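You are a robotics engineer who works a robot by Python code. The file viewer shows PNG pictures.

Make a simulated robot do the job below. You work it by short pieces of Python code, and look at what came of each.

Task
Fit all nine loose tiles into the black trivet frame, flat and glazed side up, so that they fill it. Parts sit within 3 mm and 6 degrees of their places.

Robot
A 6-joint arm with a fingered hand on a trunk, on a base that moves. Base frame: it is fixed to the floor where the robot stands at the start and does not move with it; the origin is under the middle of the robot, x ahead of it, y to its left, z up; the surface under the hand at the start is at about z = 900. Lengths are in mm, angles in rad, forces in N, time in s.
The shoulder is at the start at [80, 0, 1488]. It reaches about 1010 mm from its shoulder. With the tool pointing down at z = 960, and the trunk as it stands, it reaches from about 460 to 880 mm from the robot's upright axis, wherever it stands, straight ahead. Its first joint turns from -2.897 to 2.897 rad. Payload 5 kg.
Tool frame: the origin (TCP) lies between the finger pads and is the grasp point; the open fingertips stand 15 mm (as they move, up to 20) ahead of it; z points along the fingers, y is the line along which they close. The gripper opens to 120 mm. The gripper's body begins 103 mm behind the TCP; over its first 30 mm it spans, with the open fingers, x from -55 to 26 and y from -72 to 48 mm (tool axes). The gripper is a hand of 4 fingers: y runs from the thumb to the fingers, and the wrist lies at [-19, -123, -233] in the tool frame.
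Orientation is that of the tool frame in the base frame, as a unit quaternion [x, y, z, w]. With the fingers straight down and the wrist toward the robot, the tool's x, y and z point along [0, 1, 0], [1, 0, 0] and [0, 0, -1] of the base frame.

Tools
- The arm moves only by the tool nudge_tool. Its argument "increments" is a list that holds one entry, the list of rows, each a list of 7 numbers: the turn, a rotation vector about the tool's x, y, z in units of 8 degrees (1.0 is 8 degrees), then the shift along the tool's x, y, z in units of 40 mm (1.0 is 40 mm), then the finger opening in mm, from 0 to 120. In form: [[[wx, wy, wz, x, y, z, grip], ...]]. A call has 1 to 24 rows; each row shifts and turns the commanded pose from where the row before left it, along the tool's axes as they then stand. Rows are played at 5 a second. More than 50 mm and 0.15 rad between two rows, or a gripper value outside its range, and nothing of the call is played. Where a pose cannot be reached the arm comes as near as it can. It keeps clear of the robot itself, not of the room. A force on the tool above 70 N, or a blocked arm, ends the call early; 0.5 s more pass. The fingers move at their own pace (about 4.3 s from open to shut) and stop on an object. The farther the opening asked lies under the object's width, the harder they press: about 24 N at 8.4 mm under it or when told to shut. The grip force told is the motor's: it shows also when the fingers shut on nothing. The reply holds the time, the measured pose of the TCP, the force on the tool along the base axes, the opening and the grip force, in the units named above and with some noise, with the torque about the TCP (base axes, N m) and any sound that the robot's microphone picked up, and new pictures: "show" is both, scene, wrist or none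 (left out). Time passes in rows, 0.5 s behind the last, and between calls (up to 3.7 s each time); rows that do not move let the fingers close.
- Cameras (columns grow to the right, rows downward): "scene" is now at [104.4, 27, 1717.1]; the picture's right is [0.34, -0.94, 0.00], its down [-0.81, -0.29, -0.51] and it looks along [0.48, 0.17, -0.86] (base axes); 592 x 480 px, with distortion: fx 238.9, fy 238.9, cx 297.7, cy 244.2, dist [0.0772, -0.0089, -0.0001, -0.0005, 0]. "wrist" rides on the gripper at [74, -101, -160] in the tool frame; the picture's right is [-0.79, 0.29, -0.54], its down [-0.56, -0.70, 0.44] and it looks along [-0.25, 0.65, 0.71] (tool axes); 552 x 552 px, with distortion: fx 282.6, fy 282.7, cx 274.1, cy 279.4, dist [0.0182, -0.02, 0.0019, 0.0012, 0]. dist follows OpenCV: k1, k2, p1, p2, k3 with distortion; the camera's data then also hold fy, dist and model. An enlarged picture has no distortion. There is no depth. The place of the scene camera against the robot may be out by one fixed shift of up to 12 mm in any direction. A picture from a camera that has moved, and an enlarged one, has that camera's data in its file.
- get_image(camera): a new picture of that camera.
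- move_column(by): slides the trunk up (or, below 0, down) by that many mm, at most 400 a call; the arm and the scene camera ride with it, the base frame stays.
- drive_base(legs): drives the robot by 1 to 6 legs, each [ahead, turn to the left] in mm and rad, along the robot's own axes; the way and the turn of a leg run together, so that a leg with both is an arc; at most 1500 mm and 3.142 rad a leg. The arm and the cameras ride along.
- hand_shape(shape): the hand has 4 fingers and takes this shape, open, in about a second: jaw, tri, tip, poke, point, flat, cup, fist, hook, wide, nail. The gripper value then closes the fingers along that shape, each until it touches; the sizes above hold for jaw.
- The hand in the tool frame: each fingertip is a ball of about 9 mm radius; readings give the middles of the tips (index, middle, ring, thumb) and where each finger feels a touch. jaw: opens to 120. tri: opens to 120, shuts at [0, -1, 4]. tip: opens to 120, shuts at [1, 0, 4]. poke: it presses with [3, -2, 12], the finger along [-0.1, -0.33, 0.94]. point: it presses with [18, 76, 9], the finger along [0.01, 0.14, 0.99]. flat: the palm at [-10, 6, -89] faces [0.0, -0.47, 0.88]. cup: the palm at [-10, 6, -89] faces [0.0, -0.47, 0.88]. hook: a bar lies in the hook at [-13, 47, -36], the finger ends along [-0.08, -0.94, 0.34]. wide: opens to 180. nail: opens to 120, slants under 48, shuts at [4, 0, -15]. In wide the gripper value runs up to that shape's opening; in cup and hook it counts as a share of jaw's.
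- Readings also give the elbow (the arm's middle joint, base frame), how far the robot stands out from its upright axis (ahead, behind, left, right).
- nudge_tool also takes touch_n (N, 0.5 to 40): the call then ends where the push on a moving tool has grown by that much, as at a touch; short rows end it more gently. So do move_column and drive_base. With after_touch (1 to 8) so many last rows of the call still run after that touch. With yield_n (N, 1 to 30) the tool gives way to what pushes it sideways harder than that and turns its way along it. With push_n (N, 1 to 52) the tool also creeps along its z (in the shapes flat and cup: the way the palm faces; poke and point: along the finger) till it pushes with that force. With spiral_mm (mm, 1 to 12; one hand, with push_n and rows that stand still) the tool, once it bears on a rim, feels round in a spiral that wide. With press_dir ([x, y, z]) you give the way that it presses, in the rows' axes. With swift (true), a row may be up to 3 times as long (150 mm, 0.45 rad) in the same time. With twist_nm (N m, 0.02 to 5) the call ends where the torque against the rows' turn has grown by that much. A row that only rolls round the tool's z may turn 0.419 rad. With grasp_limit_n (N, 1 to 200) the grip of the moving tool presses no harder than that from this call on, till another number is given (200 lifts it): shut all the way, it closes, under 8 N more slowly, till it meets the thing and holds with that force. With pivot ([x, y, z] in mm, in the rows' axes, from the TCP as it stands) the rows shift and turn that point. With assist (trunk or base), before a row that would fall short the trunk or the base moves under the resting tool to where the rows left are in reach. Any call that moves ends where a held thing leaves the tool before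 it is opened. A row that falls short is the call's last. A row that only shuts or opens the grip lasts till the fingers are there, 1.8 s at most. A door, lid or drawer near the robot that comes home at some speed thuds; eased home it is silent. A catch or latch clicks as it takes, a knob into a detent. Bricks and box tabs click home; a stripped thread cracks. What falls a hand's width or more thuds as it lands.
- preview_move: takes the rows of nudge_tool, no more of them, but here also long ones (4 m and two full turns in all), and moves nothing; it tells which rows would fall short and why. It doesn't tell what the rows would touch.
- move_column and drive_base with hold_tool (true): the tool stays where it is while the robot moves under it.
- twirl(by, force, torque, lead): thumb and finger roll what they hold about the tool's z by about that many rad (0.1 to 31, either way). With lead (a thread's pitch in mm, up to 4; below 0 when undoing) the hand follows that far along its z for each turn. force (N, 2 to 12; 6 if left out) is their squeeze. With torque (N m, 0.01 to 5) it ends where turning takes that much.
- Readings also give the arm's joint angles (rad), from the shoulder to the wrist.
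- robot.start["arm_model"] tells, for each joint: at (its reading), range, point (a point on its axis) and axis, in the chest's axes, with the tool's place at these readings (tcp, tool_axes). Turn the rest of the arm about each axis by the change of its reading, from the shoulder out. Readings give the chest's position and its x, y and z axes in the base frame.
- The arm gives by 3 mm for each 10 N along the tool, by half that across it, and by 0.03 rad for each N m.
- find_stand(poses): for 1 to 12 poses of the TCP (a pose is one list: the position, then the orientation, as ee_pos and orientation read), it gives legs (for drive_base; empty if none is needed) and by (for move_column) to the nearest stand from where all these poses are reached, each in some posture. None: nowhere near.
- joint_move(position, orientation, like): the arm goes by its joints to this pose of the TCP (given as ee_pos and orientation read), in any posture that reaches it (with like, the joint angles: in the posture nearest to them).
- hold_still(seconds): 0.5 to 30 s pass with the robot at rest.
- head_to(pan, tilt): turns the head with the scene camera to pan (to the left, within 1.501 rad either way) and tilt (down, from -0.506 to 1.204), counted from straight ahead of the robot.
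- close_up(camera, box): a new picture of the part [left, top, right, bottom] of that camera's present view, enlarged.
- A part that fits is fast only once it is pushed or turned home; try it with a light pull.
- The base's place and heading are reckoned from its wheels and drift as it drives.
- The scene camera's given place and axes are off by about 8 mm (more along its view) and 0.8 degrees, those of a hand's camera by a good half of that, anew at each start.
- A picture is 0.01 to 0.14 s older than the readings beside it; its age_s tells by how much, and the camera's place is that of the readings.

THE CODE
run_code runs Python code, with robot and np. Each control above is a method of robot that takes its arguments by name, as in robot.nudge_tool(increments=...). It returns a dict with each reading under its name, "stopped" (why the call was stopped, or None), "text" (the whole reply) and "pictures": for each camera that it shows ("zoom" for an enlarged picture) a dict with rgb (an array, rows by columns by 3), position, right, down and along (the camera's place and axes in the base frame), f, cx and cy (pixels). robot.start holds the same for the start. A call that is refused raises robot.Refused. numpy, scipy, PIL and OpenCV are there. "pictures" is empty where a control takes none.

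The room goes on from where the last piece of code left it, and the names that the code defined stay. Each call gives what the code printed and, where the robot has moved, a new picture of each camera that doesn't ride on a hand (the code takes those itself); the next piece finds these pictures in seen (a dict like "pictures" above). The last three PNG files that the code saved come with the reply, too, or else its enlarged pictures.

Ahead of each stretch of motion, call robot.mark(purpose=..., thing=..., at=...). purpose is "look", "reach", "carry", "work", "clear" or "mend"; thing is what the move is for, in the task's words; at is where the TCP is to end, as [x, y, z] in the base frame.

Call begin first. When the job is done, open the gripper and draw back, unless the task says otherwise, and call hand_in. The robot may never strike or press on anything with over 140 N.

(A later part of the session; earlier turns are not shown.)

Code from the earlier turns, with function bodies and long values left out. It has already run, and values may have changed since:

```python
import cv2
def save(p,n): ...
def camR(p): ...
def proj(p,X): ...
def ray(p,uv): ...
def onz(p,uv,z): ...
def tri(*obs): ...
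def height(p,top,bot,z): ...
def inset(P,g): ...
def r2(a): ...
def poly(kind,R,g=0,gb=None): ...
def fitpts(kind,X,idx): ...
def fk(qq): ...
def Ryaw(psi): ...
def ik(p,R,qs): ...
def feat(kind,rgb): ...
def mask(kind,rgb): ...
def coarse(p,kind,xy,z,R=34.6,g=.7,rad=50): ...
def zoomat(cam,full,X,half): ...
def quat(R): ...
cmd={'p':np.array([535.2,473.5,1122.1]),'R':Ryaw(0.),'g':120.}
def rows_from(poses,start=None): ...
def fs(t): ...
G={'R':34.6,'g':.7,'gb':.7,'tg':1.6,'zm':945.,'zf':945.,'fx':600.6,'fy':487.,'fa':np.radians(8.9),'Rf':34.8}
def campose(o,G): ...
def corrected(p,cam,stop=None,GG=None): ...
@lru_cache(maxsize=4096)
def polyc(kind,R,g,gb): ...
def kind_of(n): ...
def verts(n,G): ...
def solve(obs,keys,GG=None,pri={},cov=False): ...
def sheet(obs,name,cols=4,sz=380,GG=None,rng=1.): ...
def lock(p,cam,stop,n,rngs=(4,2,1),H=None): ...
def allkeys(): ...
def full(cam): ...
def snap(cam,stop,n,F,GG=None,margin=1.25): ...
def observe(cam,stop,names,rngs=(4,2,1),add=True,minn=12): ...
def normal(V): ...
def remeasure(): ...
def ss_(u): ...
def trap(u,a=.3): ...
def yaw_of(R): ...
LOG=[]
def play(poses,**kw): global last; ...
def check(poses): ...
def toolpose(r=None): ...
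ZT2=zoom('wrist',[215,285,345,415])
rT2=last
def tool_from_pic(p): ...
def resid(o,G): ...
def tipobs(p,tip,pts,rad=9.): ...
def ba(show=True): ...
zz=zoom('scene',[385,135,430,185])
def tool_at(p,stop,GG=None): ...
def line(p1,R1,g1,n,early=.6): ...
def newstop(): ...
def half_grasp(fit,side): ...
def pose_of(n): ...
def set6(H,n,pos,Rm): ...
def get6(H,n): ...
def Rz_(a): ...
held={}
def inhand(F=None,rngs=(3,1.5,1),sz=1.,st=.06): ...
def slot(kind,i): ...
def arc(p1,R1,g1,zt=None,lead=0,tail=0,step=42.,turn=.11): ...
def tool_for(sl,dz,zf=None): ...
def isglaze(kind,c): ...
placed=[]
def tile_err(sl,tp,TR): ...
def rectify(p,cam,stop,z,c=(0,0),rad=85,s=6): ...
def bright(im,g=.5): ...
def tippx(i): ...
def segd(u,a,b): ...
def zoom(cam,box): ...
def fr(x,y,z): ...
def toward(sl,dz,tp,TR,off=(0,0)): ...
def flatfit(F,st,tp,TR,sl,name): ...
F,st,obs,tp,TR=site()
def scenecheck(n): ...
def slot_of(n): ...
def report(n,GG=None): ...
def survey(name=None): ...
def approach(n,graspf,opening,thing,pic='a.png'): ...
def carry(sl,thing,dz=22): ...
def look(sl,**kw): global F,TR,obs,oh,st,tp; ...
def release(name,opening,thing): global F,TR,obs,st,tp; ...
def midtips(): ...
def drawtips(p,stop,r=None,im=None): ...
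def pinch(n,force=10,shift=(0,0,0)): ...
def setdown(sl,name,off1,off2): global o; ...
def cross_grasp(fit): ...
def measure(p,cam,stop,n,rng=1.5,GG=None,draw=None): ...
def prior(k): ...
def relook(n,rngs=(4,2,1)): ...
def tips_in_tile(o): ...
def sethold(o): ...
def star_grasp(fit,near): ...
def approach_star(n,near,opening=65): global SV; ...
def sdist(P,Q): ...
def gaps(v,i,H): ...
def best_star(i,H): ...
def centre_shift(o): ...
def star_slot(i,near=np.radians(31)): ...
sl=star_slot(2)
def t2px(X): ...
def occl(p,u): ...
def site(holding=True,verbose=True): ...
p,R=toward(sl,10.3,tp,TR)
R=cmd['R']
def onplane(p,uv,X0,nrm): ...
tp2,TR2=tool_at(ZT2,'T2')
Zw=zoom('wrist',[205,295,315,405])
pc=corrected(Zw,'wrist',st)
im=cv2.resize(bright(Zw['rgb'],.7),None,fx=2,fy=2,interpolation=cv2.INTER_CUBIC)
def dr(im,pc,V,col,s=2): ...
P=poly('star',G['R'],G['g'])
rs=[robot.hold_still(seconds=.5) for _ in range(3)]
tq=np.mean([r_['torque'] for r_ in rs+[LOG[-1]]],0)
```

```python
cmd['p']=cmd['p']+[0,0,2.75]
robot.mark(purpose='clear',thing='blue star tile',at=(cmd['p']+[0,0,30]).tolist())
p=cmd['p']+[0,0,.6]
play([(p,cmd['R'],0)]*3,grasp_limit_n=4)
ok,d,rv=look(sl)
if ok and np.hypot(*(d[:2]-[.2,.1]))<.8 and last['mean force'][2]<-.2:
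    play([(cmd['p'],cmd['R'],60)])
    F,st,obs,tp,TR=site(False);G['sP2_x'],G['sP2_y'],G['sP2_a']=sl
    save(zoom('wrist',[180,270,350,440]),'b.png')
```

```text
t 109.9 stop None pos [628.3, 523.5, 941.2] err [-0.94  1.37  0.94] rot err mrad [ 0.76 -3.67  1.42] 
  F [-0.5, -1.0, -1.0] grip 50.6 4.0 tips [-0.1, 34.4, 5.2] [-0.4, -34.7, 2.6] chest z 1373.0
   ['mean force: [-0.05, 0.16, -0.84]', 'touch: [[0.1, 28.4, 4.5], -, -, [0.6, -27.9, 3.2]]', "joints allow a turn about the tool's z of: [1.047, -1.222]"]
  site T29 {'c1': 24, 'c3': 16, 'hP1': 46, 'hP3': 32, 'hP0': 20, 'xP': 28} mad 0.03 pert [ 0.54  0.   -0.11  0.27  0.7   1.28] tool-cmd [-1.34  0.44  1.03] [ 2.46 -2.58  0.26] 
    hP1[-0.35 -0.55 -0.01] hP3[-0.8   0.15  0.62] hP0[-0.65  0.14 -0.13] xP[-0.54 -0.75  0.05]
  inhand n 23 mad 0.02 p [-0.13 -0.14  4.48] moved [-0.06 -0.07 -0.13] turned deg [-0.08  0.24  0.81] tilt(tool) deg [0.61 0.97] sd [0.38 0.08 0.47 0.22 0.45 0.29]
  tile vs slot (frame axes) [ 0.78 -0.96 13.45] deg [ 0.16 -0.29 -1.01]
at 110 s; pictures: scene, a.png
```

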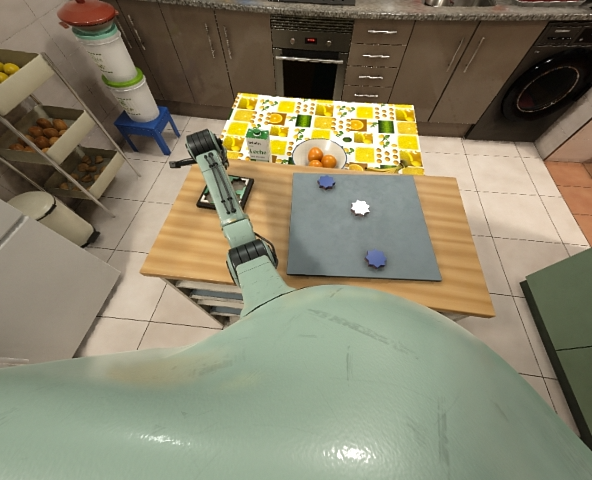

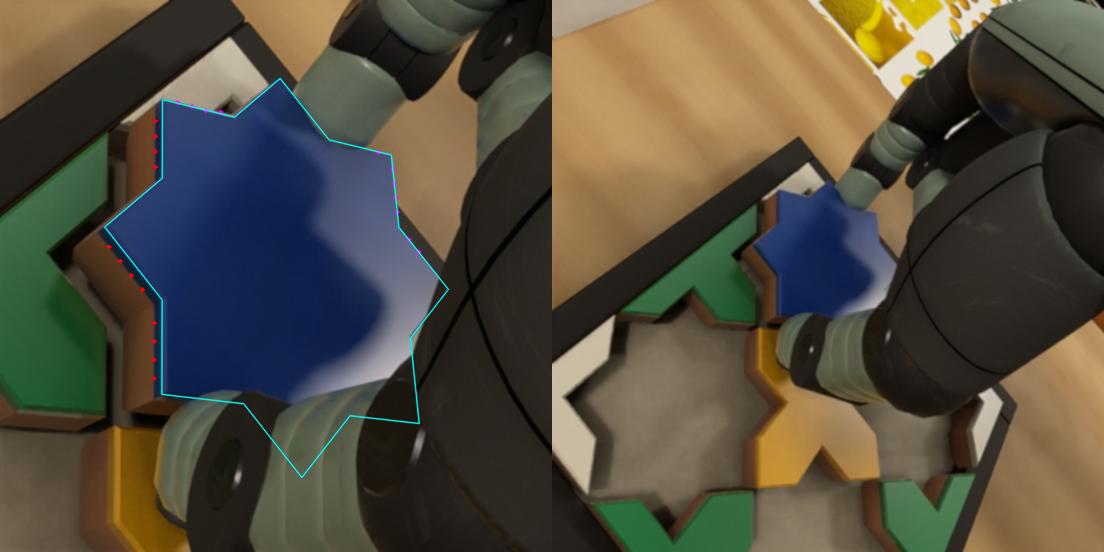

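```python
def clearance(i,d=None):
    X=tp+TR@(held['p']+held['R']@[0,0,-13.]);Rm=TR@held['R'];v=np.array([X[0],X[1],np.arctan2(Rm[1,0],Rm[0,0])])
    H=dict(G)
    for n in placed:
        for c in 'xya': H[n+'_'+c]=(G[n+'_'+c]+SV[n+'_'+c])/2
    gp={k:round(float(x.min()),2) for k,x in gaps(v,i,H).items()};print('  clearance',gp);return min(gp.values())
def trim(sl,dz,gain=1.):
    X=tp+TR@(held['p']+held['R']@[0,0,-13.]);Rm=TR@held['R'];da=(sl[2]-np.arctan2(Rm[1,0],Rm[0,0])+np.pi)%(2*np.pi)-np.pi
    p=cmd['p']+np.r_[gain*(sl[:2]-X[:2]),G['zf']+dz-13-X[2]];return p,Rz_(gain*da if abs(da)>.004 else 0)@cmd['R']
def drop(i):
    global F,st,obs,tp,TR
    play([(cmd['p'],cmd['R'],60)])
    F,st,obs,tp,TR=site(False);n=f'sP{i}';G[n+'_x'],G[n+'_y'],G[n+'_a']=sl
    o=lock(snap('wrist',st,n,F),'wrist',st,n,(2.5,1.5,.8),G);mad=np.median(np.abs(resid(o,G))) if len(o['e']) else 9
    print('  dropped',n,len(o['e']),'mad %.2f'%mad,report(n));save(cv2.resize(zoom('wrist',[180,270,350,440])['rgb'],None,fx=1.5,fy=1.5),'b.png')
    return len(o['e'])>15 and mad<.12 and np.abs(report(n)).max()<2.5
p,R=trim(sl,13.5,.9);play([(p,R,0)]*3);ok,d,rv=look(sl);c_=clearance(2)
if ok and c_>.45 and last['mean force'][2]<-.2: drop(2)
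```

```text
t 110.7 stop None pos [626.3, 524.2, 941.0] err [-2.05  1.35  0.69] rot err mrad [ 0.67 -3.83  4.37] 
  F [-0.2, 0.5, -1.9] grip 49.6 3.9 tips [-0.1, 34.4, 5.2] [-0.4, -34.7, 2.6] chest z 1373.0
   ['mean force: [0.06, 0.2, -0.68]', 'touch: [[-0.1, 27.3, 4.1], -, -, [0.6, -27.6, 3.8]]', "joints allow a turn about the tool's z of: [1.047, -1.222]"]
  site T30 {'c1': 24, 'c3': 24, 'hP1': 46, 'hP3': 12, 'hP0': 38, 'xP': 19} mad 0.03 pert [ 0.58  0.63 -0.46  0.51  1.2   0.77] tool-cmd [-1.41  0.6   1.17] [ 1.67 -2.67  1.76] 
    hP1[-0.34 -0.57 -0.04] hP3[-0.75 -0.    0.24] hP0[-0.54  0.22 -0.21] xP[-0.47 -0.67  0.08]
  inhand n 23 mad 0.02 p [ 0.03 -0.16  4.55] moved [ 0.16 -0.03  0.07] turned deg [ 0.72 -0.09 -0.49] tilt(tool) deg [0.71 1.69] sd [0.38 0.08 0.47 0.21 0.44 0.27]
  tile vs slot (frame axes) [-0.11  0.18 13.58] deg [-0.35  0.25  0.48]
  clearance {'c2': 0.75, 'hP3': 1.06, 'hP2': 0.4, 'xP': 1.29}
at 111 s; pictures: scene, a.png
```

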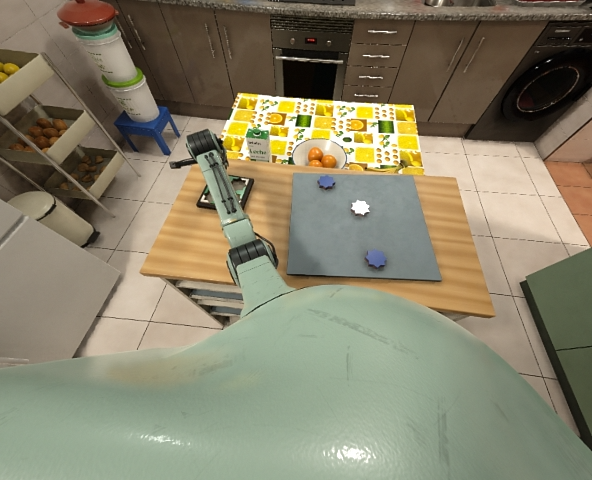

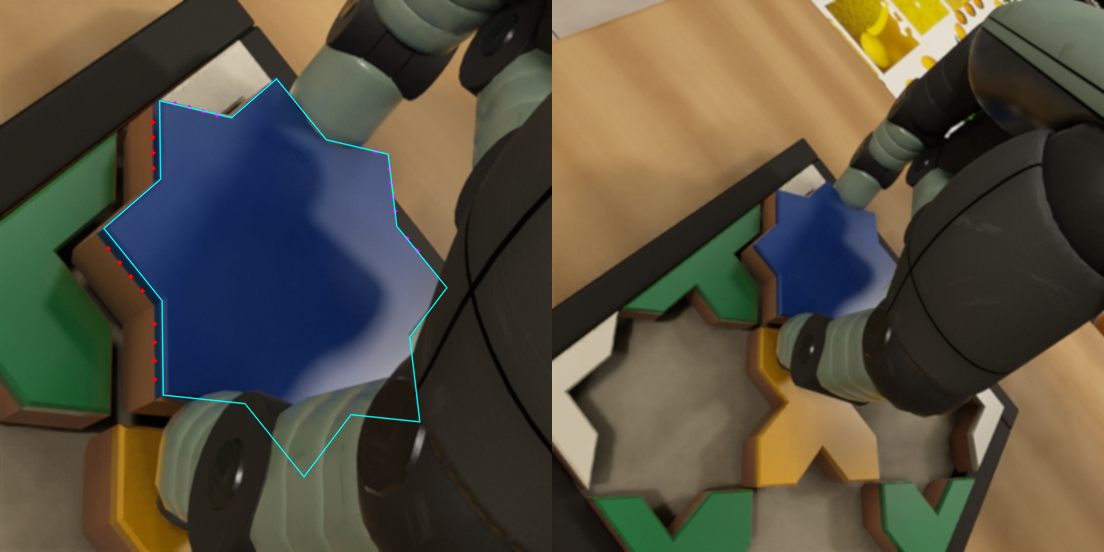

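```python
print(drop(2))
```

```text
t 112.2 stop None pos [626.4, 524.3, 940.8] err [-1.95  1.45  0.49] rot err mrad [ 0.69 -3.81  1.65] 
  F [-0.4, 0.0, -0.7] grip 58.9 0.0 tips [0.3, 38.5, 4.7] [0.2, -41.0, 3.4] chest z 1373.0
   ['mean force: [0.03, 0.12, -0.14]', "joints allow a turn about the tool's z of: [1.047, -1.222]"]
  site T31 {'c1': 23, 'c2': 7, 'c3': 24, 'hP1': 45, 'hP3': 24, 'hP2': 7, 'hP0': 38, 'xP': 18} mad 0.03 pert [ 0.53  0.56 -0.39  1.08  1.05  1.06] tool-cmd [-1.31  0.72  0.9 ] [ 1.54 -2.43  1.34] 
    hP1[-0.35 -0.58 -0.04] hP3[-0.8   0.07  0.33] hP2[ 0.81  0.23 -0.03] hP0[-0.54  0.22 -0.21] xP[-0.5  -0.69  0.08]
  dropped sP2 22 mad 0.13 [0.33 0.37 0.6 ]
False
at 112 s; pictures: scene, b.png
```

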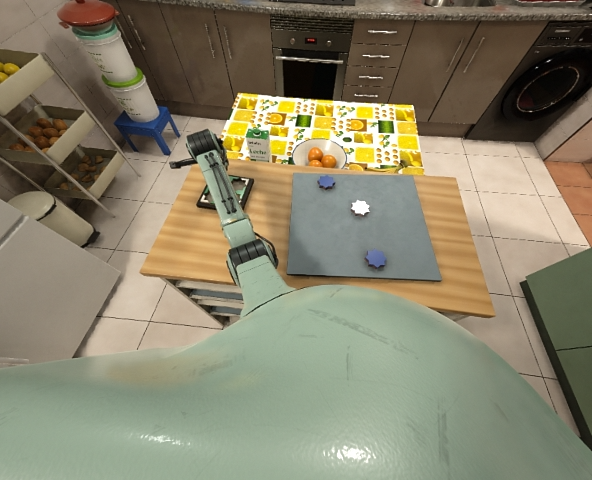

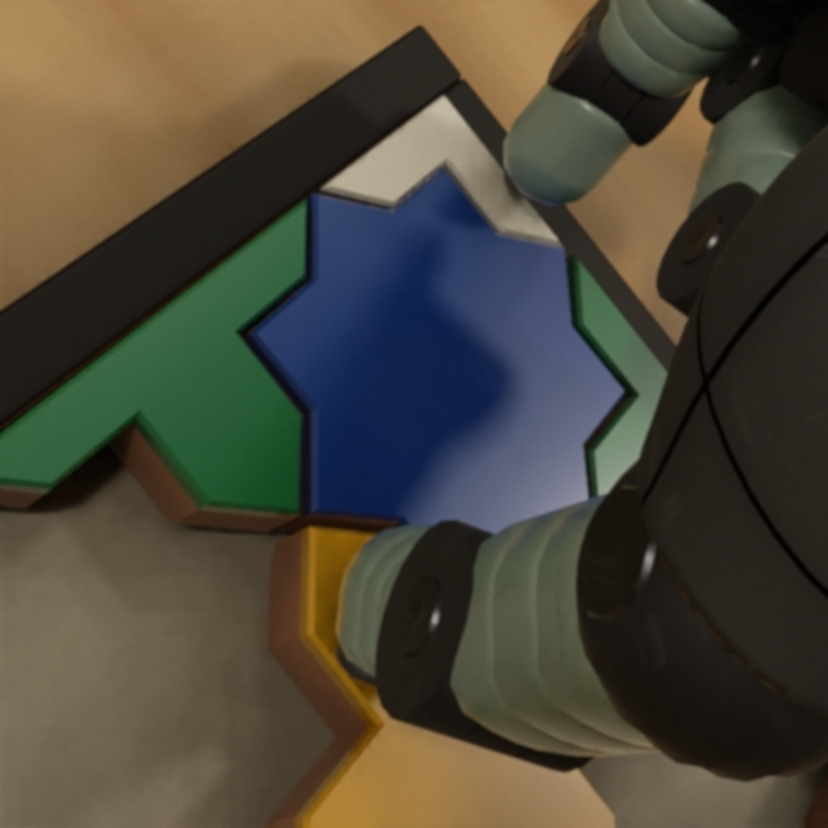

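```python
placed.append('sP2');SG=np.array([.1,-.6,5.8]);TILT=np.eye(3)
o=approach_star('s1',np.radians(25),64)
```

```text
scene s1 n 56 mad 0.07 d [-0.13 -0.12 -0.05]
17 rows: every row is in reach
t 115.9 stop None pos [766.4, 145.3, 954.4] err [0.18 1.59 1.66] rot err mrad [-1.   -6.24  2.77] 
  F [0.6, 0.0, -0.1] grip 63.0 0.1 tips [0.1, 39.6, 5.2] [-1.0, -41.6, 4.5] chest z 1373.0
   ["joints allow a turn about the tool's z of: [2.094, -1.047]"]
  survey corners [40, 40, 24, 40] pert [ 1.31 -1.03  0.72  1.05  1.41  0.07]
    hP1 57 mad 0.14 [-0.24 -0.45 -0.01]
    hP3 52 mad 0.09 [-0.77 -0.03  0.22]
    hP2 45 mad 0.03 [0.82 0.48 0.02]
    hP0 56 mad 0.10 [-0.61  0.26 -0.14]
    xP 48 mad 0.07 [-0.29 -0.53  0.  ]
    sP2 38 mad 0.06 [0.24 0.41 1.29]
  relook s1 n 31 mad 0.07 d [-0.77 -1.1  -0.03  0.1 ] tool-cmd [-1.45  0.27  1.18] tile in tool [-1.35 -0.95 27.88]
t 117.5 stop None pos [766.5, 143.7, 929.9] err [-0.4   1.37 -0.76] rot err mrad [-1.   -6.24  2.54] 
  F [0.0, 0.2, -0.2] grip 63.0 0.1 tips [0.1, 39.6, 5.2] [-1.0, -41.6, 4.5] chest z 1373.0
   ["joints allow a turn about the tool's z of: [2.094, -1.047]"]
  relook s1 n 26 mad 0.04 d [-0.46  0.23  0.16  0.53] tool-cmd [-1.23  0.79  1.29] tile in tool [ 0.72 -0.07  5.48]
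  tip r 39.7 angle 21.5 over top 0.4
  tip r 41.6 angle 24.8 over top 0.8
at 118 s; pictures: scene, s.png, a.png
```

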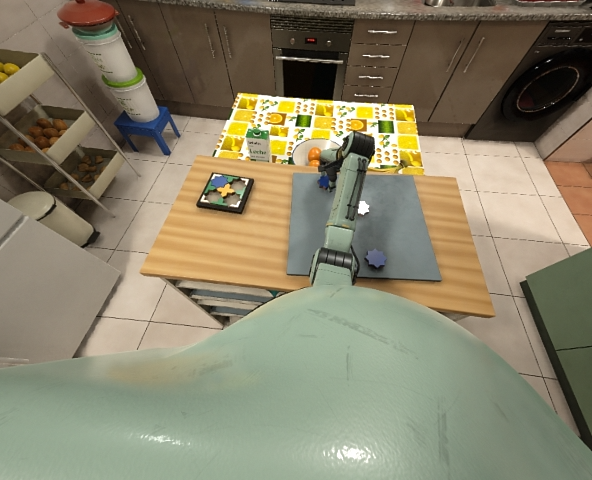

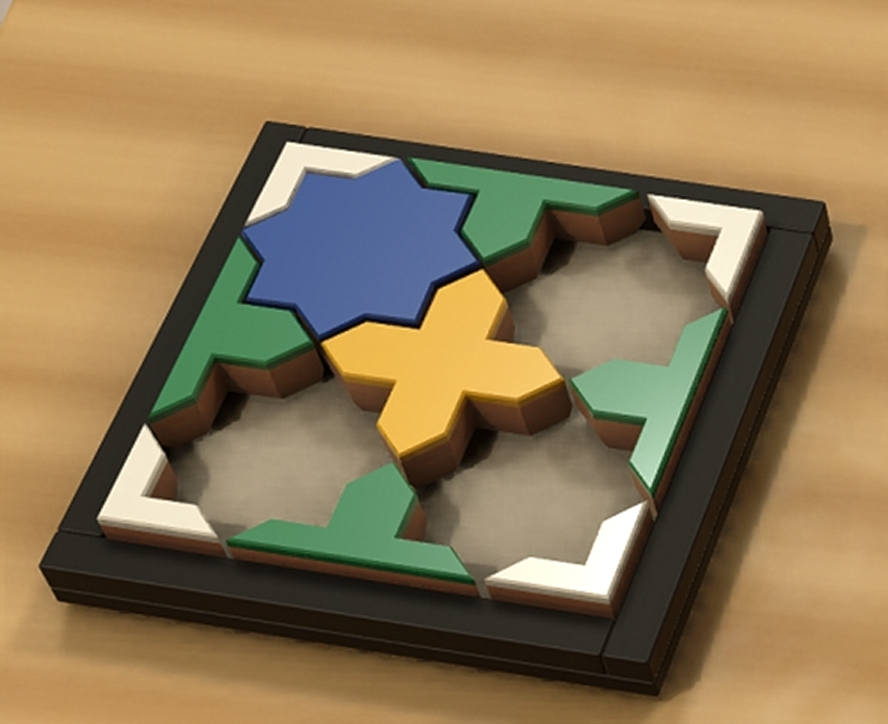

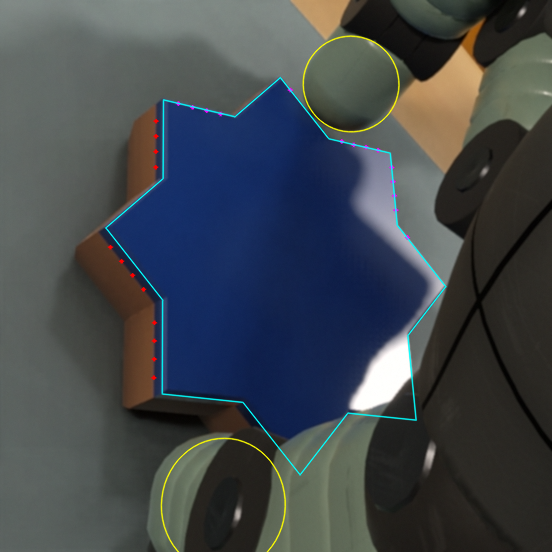

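```python
def setrel(H,n,d):
    s=slot_of(n);cur=report(n,H);H[n+'_x'],H[n+'_y']=s[:2]+r2(G['fa'])@d[:2];H[n+'_a']+=np.radians(d[2]-cur[2])
setrel(SV,'hP2',np.array([.85,.33,0]));setrel(SV,'xP',np.array([-.37,-.65,0]));setrel(SV,'sP2',np.array([.28,.38,.9]))
oh,ok=pinch('s1',5,centre_shift(o));sl=star_slot(1)
if ok and last['gripper_force']>2.5 and carry(sl,'blue star tile',21): ok,d,rv=look(sl)
else: sheet([oh],'a.png',sz=600,GG=oh['H'])
```

```text
t 119.0 stop None pos [766.4, 143.8, 929.5] err [-0.5   1.47 -1.16] rot err mrad [-1.   -6.24  2.54] 
  F [-0.7, 0.3, 0.5] grip 50.6 4.7 tips [0.0, 32.4, 4.4] [-0.3, -36.6, 2.8] chest z 1373.0
   ['mean force: [0.19, 0.07, 0.2]', 'touch: [[-0.3, 26.9, 5.1], -, -, [-1.6, -28.3, 4.5]]', "joints allow a turn about the tool's z of: [2.094, -1.047]"]
  relook s1 n 22 mad 0.06 d [-1.46 -0.8  -0.21  0.95] tool-cmd [-1.26  0.86  0.96] tile in tool [ 0.37 -1.5   4.72]
  tip r 33.9 angle 22.2 over top 0.4
  tip r 35.1 angle 23.9 over top 1.8
  inhand n 21 mad 0.01 p [ 0.29 -1.25  4.98] moved [-0.08  0.25  0.26] turned deg [ 0.34 -0.71  0.28] tilt(tool) deg [0.65 0.52] sd [0.45 0.11 0.57 0.29 0.53 0.39]
  star 1 offset [-0.07 -0.26] 0.28 deg {'c1': 0.89, 'hP1': 1.24, 'hP2': 1.63, 'xP': 0.82, 'sP2': 2.49}
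15 rows: every row is in reach
t 122.2 stop None pos [636.8, 455.3, 951.3] err [-2.13  0.77  1.95] rot err mrad [ 2.3  -5.31  0.34] 
  F [-0.5, 0.5, 0.3] grip 49.8 4.8 tips [0.0, 32.4, 4.4] [-0.3, -36.6, 2.8] chest z 1373.0
   ['touch: [[-1.5, 26.8, 4.6], -, -, [-2.6, -28.1, 4.3]]', "joints allow a turn about the tool's z of: [1.571, -1.396]"]
  site T32 {'c0': 20, 'c2': 24, 'c3': 20, 'hP1': 30, 'hP3': 49, 'hP2': 20, 'hP0': 28, 'xP': 45, 'sP2': 42} mad 0.04 pert [-0.26 -0.69 -0.17 -0.71 -1.48  0.66] tool-cmd [-2.81  0.31  1.86] [ 4.16 -6.34  1.53] 
    hP1[-0.4  -0.48  0.02] hP3[-0.79 -0.14  0.08] hP2[ 0.8   0.54 -0.04] hP0[-0.72  0.21  0.  ] xP[-0.39 -0.52  0.05] sP2[0.38 0.26 1.01]
  inhand n 22 mad 0.03 p [ 0.17 -1.13  5.19] moved [-0.11  0.12  0.21] turned deg [-0.66 -0.62 -0.34] tilt(tool) deg [ 1.27 -0.14] sd [0.39 0.09 0.49 0.27 0.53 0.35]
  tile vs slot (frame axes) [-2.54  0.69 22.64] deg [ 0.06 -1.25  0.41]
at 122 s; pictures: scene, a.png
```

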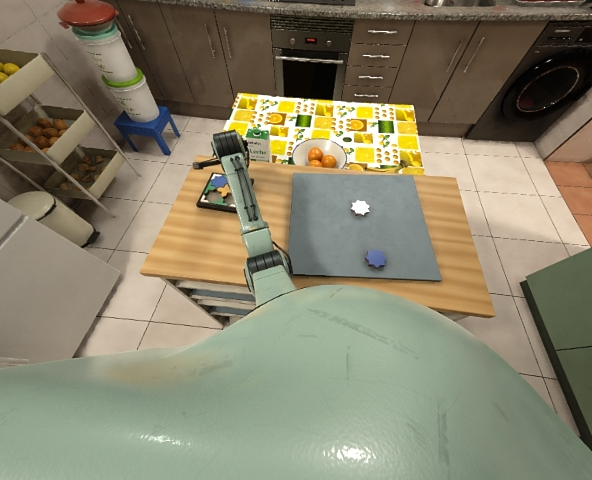

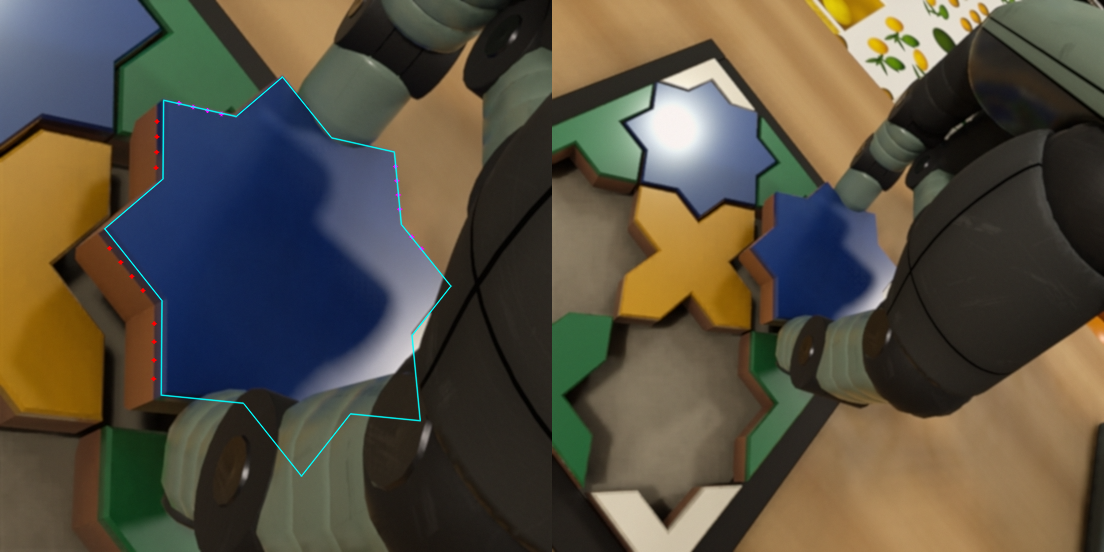

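```python
def insert(i):
    p,R=toward(sl,16,tp,TR)
    if play(line(p,R,0,3,.6)+[(p,R,0)]*2,touch_n=3)['stopped']: look(sl);return False
    ok,d,rv=look(sl);clearance(i)
    if not ok: return False
    dz=np.clip(18.4-held['p'][2],11.5,13.6)
    p,R=trim(sl,dz,.9)
    r=play(line(p,R,0,3,.3)+[(p,R,0)]*2,touch_n=2.5);ok,d,rv=look(sl);c_=clearance(i)
    if r['stopped'] or not ok or c_<.3 or r['mean force'][2]>-.2 or d[2]>14.2: return False
    drop(i);return True
print(insert(1))
```

```text
t 123.4 stop None pos [640.4, 455.6, 943.8] err [-1.26  1.37  1.12] rot err mrad [ 6.3  -1.33  4.87] 
  F [-0.7, -0.2, -0.9] grip 49.8 4.3 tips [0.0, 32.4, 4.4] [-0.3, -36.6, 2.8] chest z 1373.0
   ['mean force: [0.06, -0.13, -0.85]', 'touch: [[-0.8, 26.6, 5.2], -, -, [-2.7, -27.7, 3.5]]', "joints allow a turn about the tool's z of: [1.396, -1.396]"]
  site T33 {'c0': 20, 'c2': 24, 'c3': 20, 'hP1': 33, 'hP3': 47, 'hP2': 20, 'hP0': 28, 'xP': 45, 'sP2': 44} mad 0.04 pert [-0.76  0.28 -0.04 -1.02 -0.49  1.25] tool-cmd [-2.57  1.1   1.55] [ 5.53 -3.48  3.41] 
    hP1[-0.39 -0.45  0.05] hP3[-0.82 -0.12  0.1 ] hP2[ 0.79  0.56 -0.03] hP0[-0.75  0.27 -0.14] xP[-0.44 -0.49  0.08] sP2[0.36 0.29 1.01]
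  inhand n 22 mad 0.01 p [ 0.21 -1.02  5.23] moved [0.04 0.11 0.04] turned deg [-0.6   0.42 -0.3 ] tilt(tool) deg [ 0.85 -0.75] sd [0.37 0.09 0.49 0.27 0.54 0.34]
  tile vs slot (frame axes) [ 0.42  0.83 15.66] deg [ 0.76 -0.13  0.4 ]
  clearance {'c1': 0.47, 'hP1': 2.03, 'hP2': 0.59, 'xP': 0.01, 'sP2': 1.51}
t 124.6 stop None pos [641.1, 454.3, 941.6] err [-0.27  1.02  1.41] rot err mrad [ 5.22 -3.04  2.18] 
  F [-0.2, -0.7, -0.8] grip 49.8 5.1 tips [0.0, 32.4, 4.4] [-0.3, -36.6, 2.8] chest z 1373.0
   ['mean force: [-0.17, 0.14, -0.56]', 'touch: [[-0.8, 26.9, 4.8], -, -, [-1.7, -27.7, 3.6]]', "joints allow a turn about the tool's z of: [1.396, -1.396]"]
  site T34 {'c0': 20, 'c2': 24, 'c3': 20, 'hP1': 31, 'hP3': 47, 'hP2': 20, 'hP0': 28, 'xP': 38, 'sP2': 43} mad 0.04 pert [-1.18  0.9  -0.38  0.48 -1.14  1.08] tool-cmd [-2.04  0.93  1.24] [ 5.33 -3.01  1.02] 
    hP1[-0.38 -0.44  0.06] hP3[-0.81 -0.12  0.11] hP2[ 0.81  0.53 -0.03] hP0[-0.76  0.27 -0.11] xP[-0.47 -0.46  0.09] sP2[0.36 0.32 1.  ]
  inhand n 20 mad 0.01 p [ 0.19 -1.02  5.27] moved [-0.02  0.    0.03] turned deg [-0.16  0.08 -0.04] tilt(tool) deg [ 0.76 -0.91] sd [0.38 0.09 0.5  0.31 0.65 0.37]
  tile vs slot (frame axes) [ 0.51 -0.33 12.81] deg [ 0.9  -0.2  -0.05]
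  clearance {'c1': 0.41, 'hP1': 1.12, 'hP2': 1.52, 'xP': 1.06, 'sP2': 2.42}
t 126.1 stop None pos [641.1, 454.3, 941.9] err [-0.27  1.02  1.71] rot err mrad [ 5.22 -3.04  2.18] 
  F [0.1, 1.0, -1.2] grip 59.1 0.1 tips [-0.1, 37.8, 5.1] [1.0, -39.8, 3.9] chest z 1373.0
   ['mean force: [0.18, 0.09, -0.22]', "joints allow a turn about the tool's z of: [1.396, -1.396]"]
  site T35 {'c0': 20, 'c1': 7, 'c2': 24, 'c3': 20, 'hP1': 29, 'hP3': 48, 'hP2': 37, 'hP0': 28, 'xP': 55, 'sP2': 49} mad 0.05 pert [-1.09  1.   -0.46 -0.09 -0.7   0.46] tool-cmd [-2.05  0.87  1.59] [ 6.46 -3.07  1.09] 
    hP1[-0.42 -0.45  0.01] hP3[-0.8  -0.11  0.1 ] hP2[0.81 0.59 0.03] hP0[-0.73  0.22 -0.08] xP[-0.63 -0.39  0.56] sP2[0.36 0.32 1.01]
  dropped sP1 32 mad 0.04 [-0.7  -0.19  1.26]
True
at 126 s; pictures: scene, a.png, b.png
```

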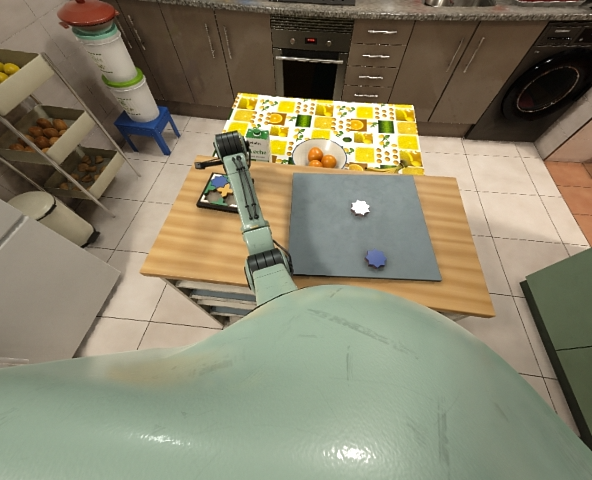

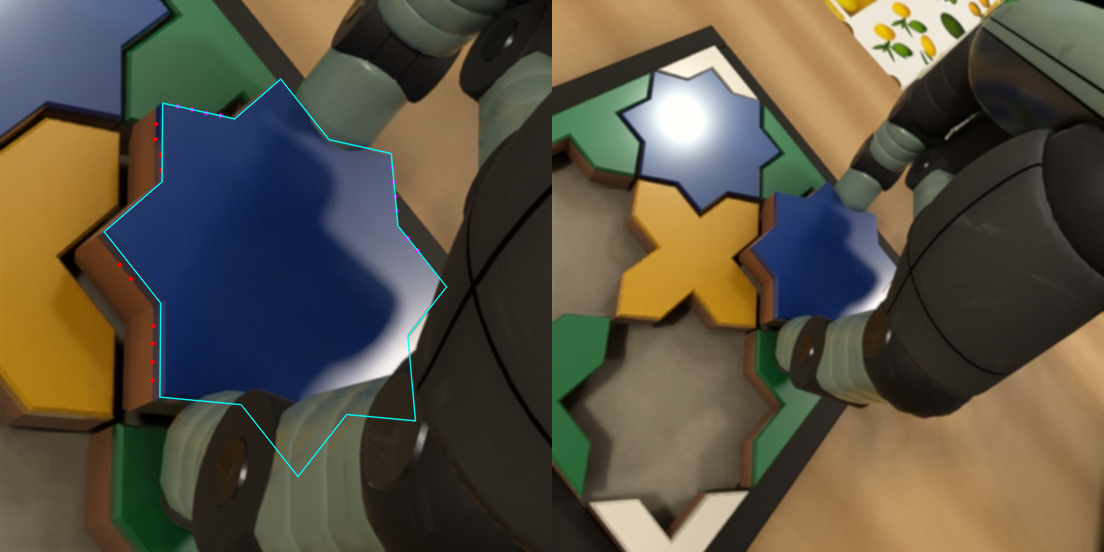

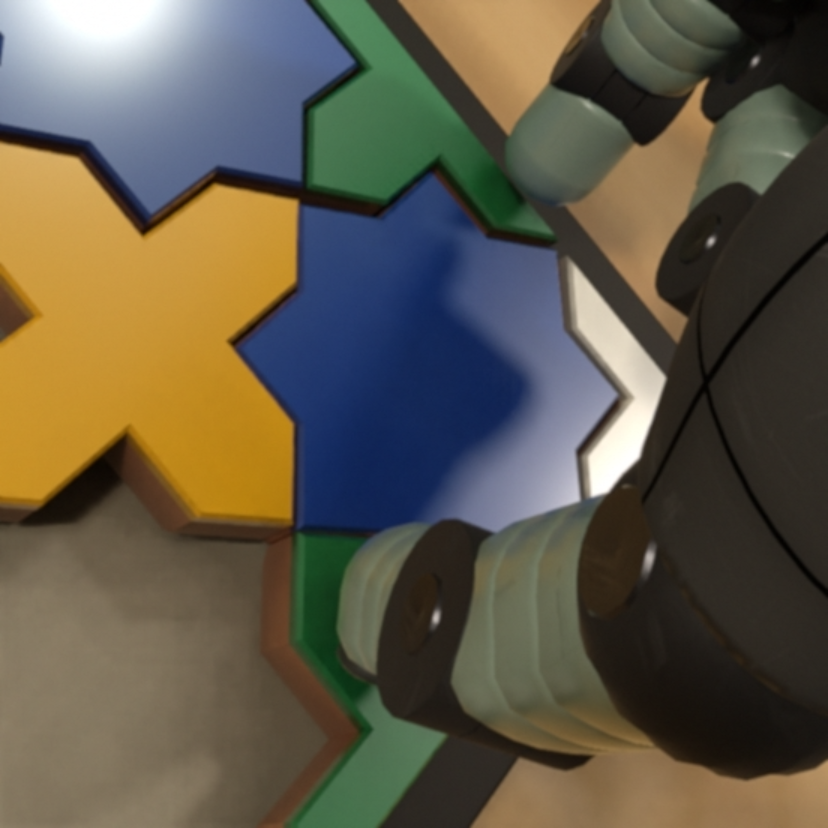

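```python
placed.append('sP1');WR={n:report(n) for n in placed};SG=np.array([.1,-.6,6.2])
o=approach_star('s2',np.radians(15),64)
```

```text
scene s2 n 57 mad 0.11 d [0.1  0.06 0.  ]
19 rows: every row is in reach
t 130.3 stop None pos [686.4, -3.9, 953.6] err [0.77 1.3  0.46] rot err mrad [ 5.83 -2.46  2.88] 
  F [1.1, 0.8, -0.4] grip 62.9 0.0 tips [-0.5, 41.9, 5.1] [0.1, -41.9, 3.8] chest z 1373.0
   ["joints allow a turn about the tool's z of: [1.571, -1.396]"]
  survey corners [39, 29, 24, 40] pert [ 1.28 -1.19  0.35  1.25  1.23  0.15]
    hP1 57 mad 0.13 [-0.21 -0.5  -0.  ]
    hP3 52 mad 0.08 [-0.74 -0.04  0.19]
    hP2 29 mad 0.01 [ 0.84  0.21 -0.01]
    hP0 56 mad 0.10 [-0.6   0.23 -0.13]
    xP 48 mad 0.07 [-0.44 -0.41  0.5 ]
    sP2 37 mad 0.11 [0.24 0.42 1.23]
    sP1 40 mad 0.07 [-0.74 -0.11  1.03]
  relook s2 n 32 mad 0.03 d [-0.3   0.15  0.06  0.04] tool-cmd [-0.65  0.75  1.09] tile in tool [-0.7  -0.47 28.24]
t 131.8 stop None pos [684.9, -4.8, 932.0] err [-1.08  0.99  0.9 ] rot err mrad [ 5.83 -2.46  4.94] 
  F [-1.0, 0.5, -0.2] grip 62.9 0.0 tips [-0.5, 41.9, 5.1] [0.1, -41.9, 3.8] chest z 1373.0
   ["joints allow a turn about the tool's z of: [1.571, -1.571]"]
  relook s2 n 30 mad 0.03 d [-0.57  0.35  0.11 -0.51] tool-cmd [-1.46  1.18 -0.06] tile in tool [-0.23 -0.12  5.61]
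  tip r 42.0 angle 22.3 over top 0.7
  tip r 41.8 angle 22.2 over top 1.7
at 132 s; pictures: scene, s.png, a.png
```

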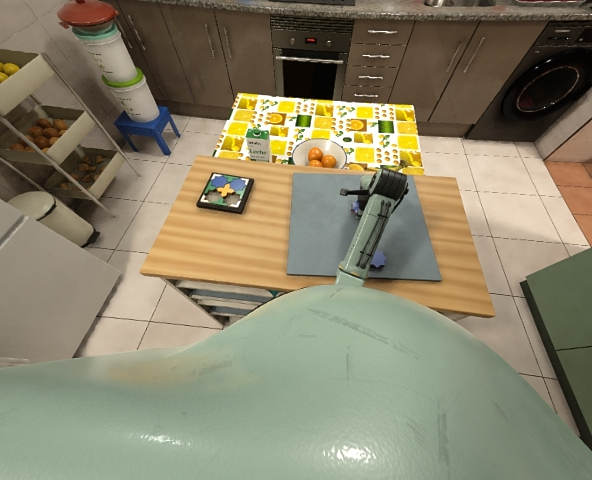

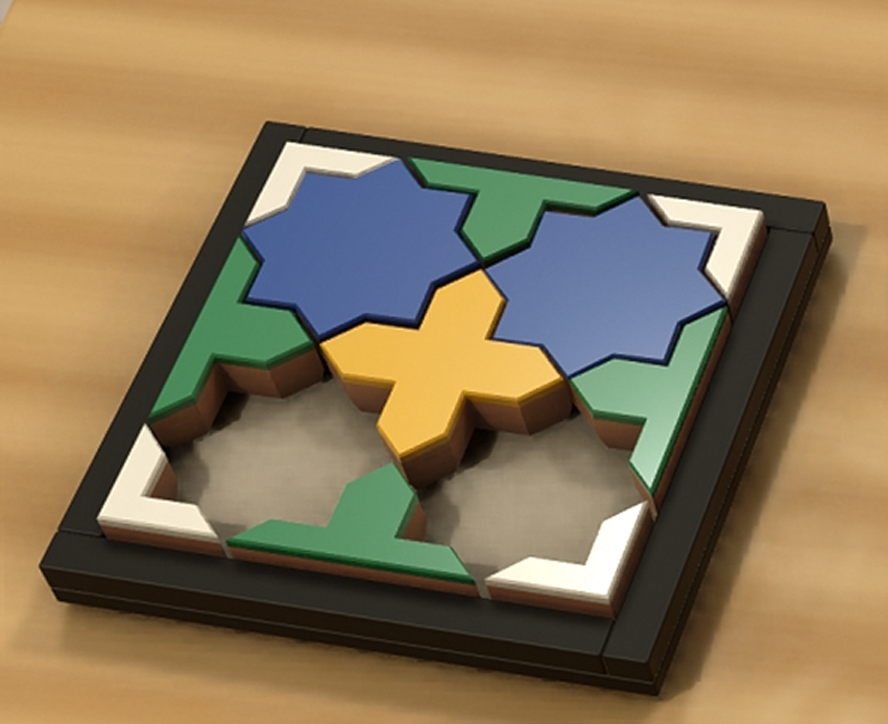

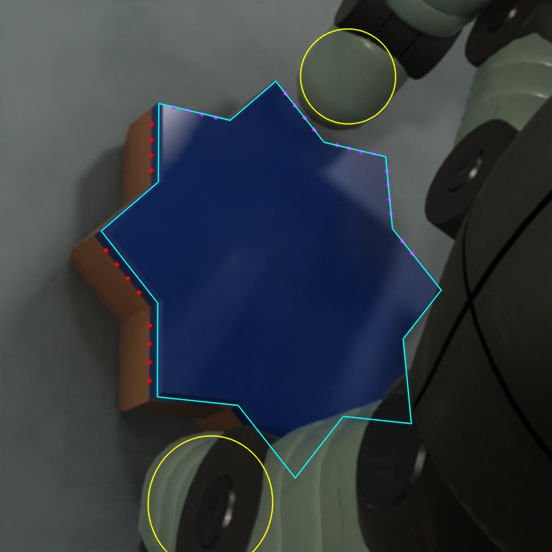

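```python
for n in placed: setrel(SV,n,(report(n,SV)+WR[n])/2)
oh,ok=pinch('s2',5);sl=star_slot(0)
if ok and last['gripper_force']>2.5 and carry(sl,'blue star tile',20):
    ok,d,rv=look(sl)
    if ok and np.abs(rv).max()<3 and np.hypot(*d[:2])<5: print(insert(0))
else: sheet([oh],'a.png',sz=600,GG=oh['H'])
```

```text
t 133.3 stop None pos [684.9, -4.8, 931.9] err [-1.08  0.99  0.8 ] rot err mrad [ 5.83 -2.46  4.94] 
  F [-1.0, 0.6, 0.2] grip 50.3 5.1 tips [-0.8, 33.2, 5.5] [-0.1, -36.1, 2.5] chest z 1373.0
   ['mean force: [-0.32, 0.08, -0.26]', 'touch: [[-0.5, 27.6, 5.2], -, -, [-0.4, -28.3, 5.4]]', "joints allow a turn about the tool's z of: [1.571, -1.571]"]
  relook s2 n 22 mad 0.02 d [-1.57  0.31 -0.23 -0.48] tool-cmd [-1.37  1.2  -0.17] tile in tool [-0.14 -1.2   5.46]
  tip r 34.4 angle 21.9 over top 0.1
  tip r 34.9 angle 22.9 over top 2.8
  inhand n 23 mad 0.01 p [-0.21 -1.06  5.64] moved [-0.07  0.14  0.18] turned deg [ 0.14 -0.24  0.1 ] tilt(tool) deg [0.51 0.33] sd [0.37 0.15 0.51 0.21 0.38 0.37]
  star 0 offset [-0.31 -0.23] 0.11 deg {'c0': 0.72, 'hP1': 1.11, 'hP0': 1.5, 'xP': 0.68, 'sP1': 1.38}
19 rows: every row is in reach
t 137.5 stop None pos [568.5, 447.1, 950.1] err [-0.82  2.85  1.1 ] rot err mrad [ 3.53 -3.1  -1.55] 
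  F [-0.1, -0.6, -0.7] grip 51.1 4.7 tips [0.8, 32.5, 4.9] [-1.0, -36.1, 3.0] chest z 1373.0
   ['touch: [[1.0, 27.0, 5.1], -, -, [-1.7, -28.1, 4.5]]', "joints allow a turn about the tool's z of: [1.92, -1.92]"]
  site T36 {'c0': 8, 'c2': 24, 'c3': 40, 'hP3': 53, 'hP2': 18, 'hP0': 53, 'xP': 34, 'sP2': 45, 'sP1': 6} mad 0.06 pert [-0.03 -0.75 -0.04  0.27  1.63  0.77] tool-cmd [-1.25  1.01  0.64] [4.38 0.36 0.21] 
    hP3[-0.78 -0.2   0.38] hP2[ 0.74  0.53 -0.02] hP0[-0.57  0.03 -0.02] xP[-0.51 -0.44  0.51] sP2[0.66 0.82 0.83] sP1[-0.51 -0.41  1.03]
  inhand n 18 mad 0.01 p [-0.38 -1.18  5.64] moved [-0.17 -0.11  0.  ] turned deg [-0.08 -0.72 -1.93] tilt(tool) deg [1.25 0.23] sd [0.42 0.1  0.57 0.36 0.61 0.33]
  tile vs slot (frame axes) [-1.12  1.01 20.63] deg [-0.32 -0.45  1.93]
t 138.6 stop None pos [569.0, 443.6, 944.6] err [-1.66  0.23  0.23] rot err mrad [4.72 1.3  2.72] 
  F [0.1, 0.4, -1.0] grip 47.7 4.7 tips [1.0, 32.9, 5.6] [-0.6, -35.5, 3.7] chest z 1373.0
   ['mean force: [0.19, -0.23, -0.61]', 'touch: [[-0.2, 27.0, 6.4], -, -, [-1.4, -27.8, 5.8]]', "joints allow a turn about the tool's z of: [1.92, -2.094]"]
  site T37 {'c2': 24, 'c3': 40, 'hP3': 53, 'hP2': 24, 'hP0': 57, 'xP': 38, 'sP2': 41, 'sP1': 8} mad 0.06 pert [ 1.19 -0.55 -0.79  0.54  0.21 -1.07] tool-cmd [-1.14  0.73  0.51] [3.8  2.88 1.51] 
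    hP3[-0.81 -0.21  0.38] hP2[ 0.73  0.63 -0.04] hP0[-0.58  0.07 -0.05] xP[-0.55 -0.44  0.43] sP2[0.42 0.47 0.94] sP1[-0.1  -0.86  0.82]
  inhand n 20 mad 0.02 p [-0.28 -1.19  5.96] moved [ 0.1  -0.01  0.32] turned deg [ 1.   -0.16  0.98] tilt(tool) deg [1.39 1.24] sd [0.38 0.09 0.51 0.28 0.51 0.34]
  tile vs slot (frame axes) [ 0.01 -0.19 15.56] deg [-0.68  0.95 -0.88]
  clearance {'c0': 0.07, 'hP1': 0.77, 'hP0': 1.41, 'xP': 0.7, 'sP1': 1.75}
t 139.8 stop None pos [569.9, 445.7, 942.6] err [-0.92  2.03  1.35] rot err mrad [ 3.01  2.25 -2.07] 
  F [-0.3, -1.1, -1.2] grip 48.2 5.1 tips [1.0, 32.9, 5.6] [0.3, -35.5, 3.0] chest z 1373.0
   ['mean force: [-0.13, -0.1, -1.28]', 'touch: [[1.0, 27.1, 6.5], -, -, [0.4, -27.9, 5.4]]', "joints allow a turn about the tool's z of: [1.92, -1.92]"]
  site T38 {'c2': 24, 'c3': 40, 'hP3': 54, 'hP2': 19, 'hP0': 41, 'xP': 38, 'sP2': 41, 'sP1': 7} mad 0.05 pert [ 0.09 -0.12  0.34 -0.25  0.29 -0.05] tool-cmd [-1.02  0.88  0.88] [ 4.14  1.84 -4.06] 
    hP3[-0.81 -0.22  0.37] hP2[ 0.68  0.61 -0.05] hP0[-0.6   0.17 -0.03] xP[-0.62 -0.35  0.41] sP2[0.45 0.68 0.86] sP1[-0.13 -0.85  0.83]
  inhand n 20 mad 0.01 p [ 0.19 -0.92  6.14] moved [0.47 0.27 0.18] turned deg [0.   0.42 0.94] tilt(tool) deg [0.96 1.27] sd [0.38 0.09 0.5  0.27 0.5  0.34]
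  tile vs slot (frame axes) [ 0.44  0.75 12.63] deg [-0.31  1.13 -1.34]
  clearance {'c0': 0.52, 'hP1': 1.15, 'hP0': 0.34, 'xP': -0.09, 'sP1': 1.58}
False
at 140 s; pictures: scene, a.png
```

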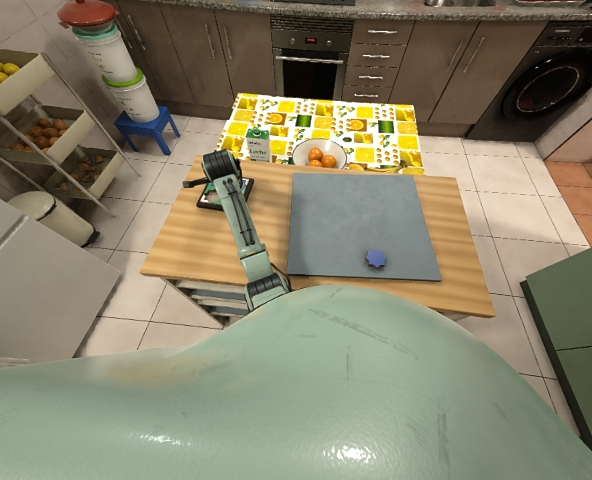

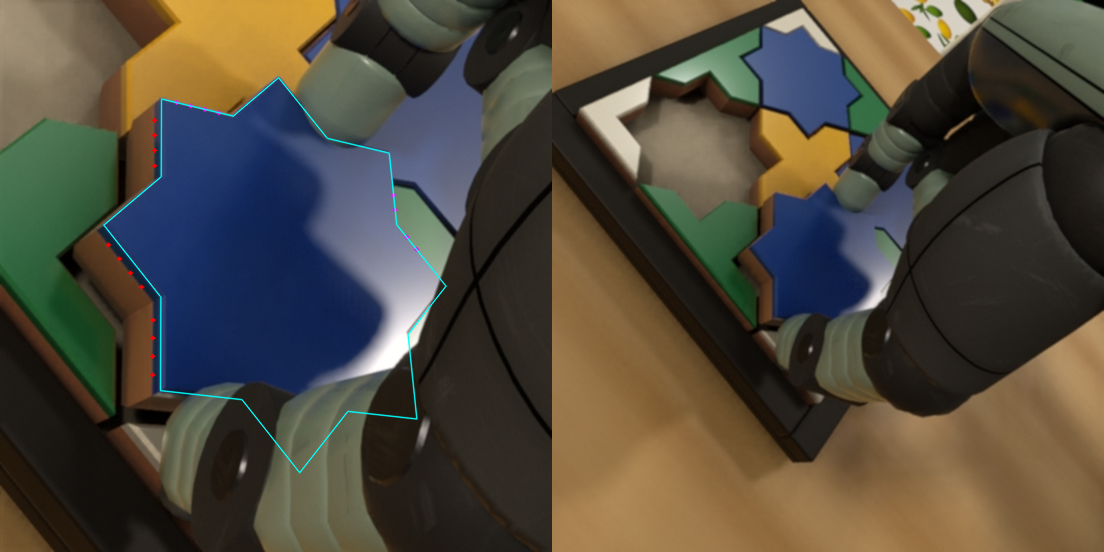

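```python
p,R=trim(sl,12.2,.85);play([(p,R,0)]*3);ok,d,rv=look(sl);c_=clearance(0)
if ok and c_>.1 and last['mean force'][2]<-.2: drop(0)
```

```text
t 140.5 stop None pos [569.3, 444.9, 942.0] err [-1.46  1.86  1.19] rot err mrad [ 3.07  2.12 -1.3 ] 
  F [-0.1, 1.2, 0.0] grip 48.2 5.2 tips [1.0, 32.9, 5.6] [0.9, -34.4, 2.9] chest z 1373.0
   ['mean force: [-0.19, -0.05, -0.65]', 'touch: [[1.1, 27.1, 5.9], -, -, [-0.1, -27.1, 4.5]]', "joints allow a turn about the tool's z of: [1.92, -1.92]"]
  site T39 {'c2': 24, 'c3': 40, 'hP3': 54, 'hP2': 18, 'hP0': 41, 'xP': 36, 'sP2': 38} mad 0.05 pert [-0.32  0.5  -1.11  1.15  1.82 -0.11] tool-cmd [-1.57  0.68  1.77] [ 1.52  2.7  -2.07] 
    hP3[-0.77 -0.18  0.33] hP2[ 0.82  0.51 -0.01] hP0[-0.55  0.07  0.01] xP[-0.5  -0.4   0.46] sP2[0.45 0.5  1.06]
  inhand n 20 mad 0.02 p [ 0.28 -0.77  6.3 ] moved [0.08 0.14 0.16] turned deg [-0.09  0.14  0.2 ] tilt(tool) deg [0.81 1.18] sd [0.38 0.09 0.5  0.27 0.5  0.33]
  tile vs slot (frame axes) [-0.2   0.12 12.93] deg [-0.3   1.17 -0.29]
  clearance {'c0': 0.31, 'hP1': 1.43, 'hP0': 1.05, 'xP': 0.71, 'sP1': 2.15}
t 141.9 stop None pos [569.1, 444.9, 942.2] err [-1.66  1.86  1.39] rot err mrad [ 3.07  2.12 -1.3 ] 
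  F [-0.2, -0.3, -0.2] grip 60.1 0.0 tips [0.4, 38.2, 4.3] [0.0, -39.5, 3.7] chest z 1373.0
   ['mean force: [-0.02, 0.22, -0.27]', "joints allow a turn about the tool's z of: [1.92, -1.92]"]
  site T40 {'c2': 24, 'c3': 40, 'hP1': 6, 'hP3': 54, 'hP2': 18, 'hP0': 53, 'xP': 34, 'sP2': 43, 'sP1': 7} mad 0.06 pert [-0.38  0.57 -1.06  0.63  2.2  -0.65] tool-cmd [-1.72  0.71  1.94] [ 2.45  2.87 -1.97] 
    hP1[-0.27 -0.72  0.01] hP3[-0.78 -0.17  0.34] hP2[ 0.76  0.54 -0.02] hP0[-0.6   0.14 -0.04] xP[-0.5  -0.24  0.34] sP2[0.54 0.56 0.96] sP1[-0.12 -0.78  1.01]
  dropped sP0 22 mad 0.05 [-0.03 -0.02  0.36]
at 142 s; pictures: scene, a.png, b.png
```

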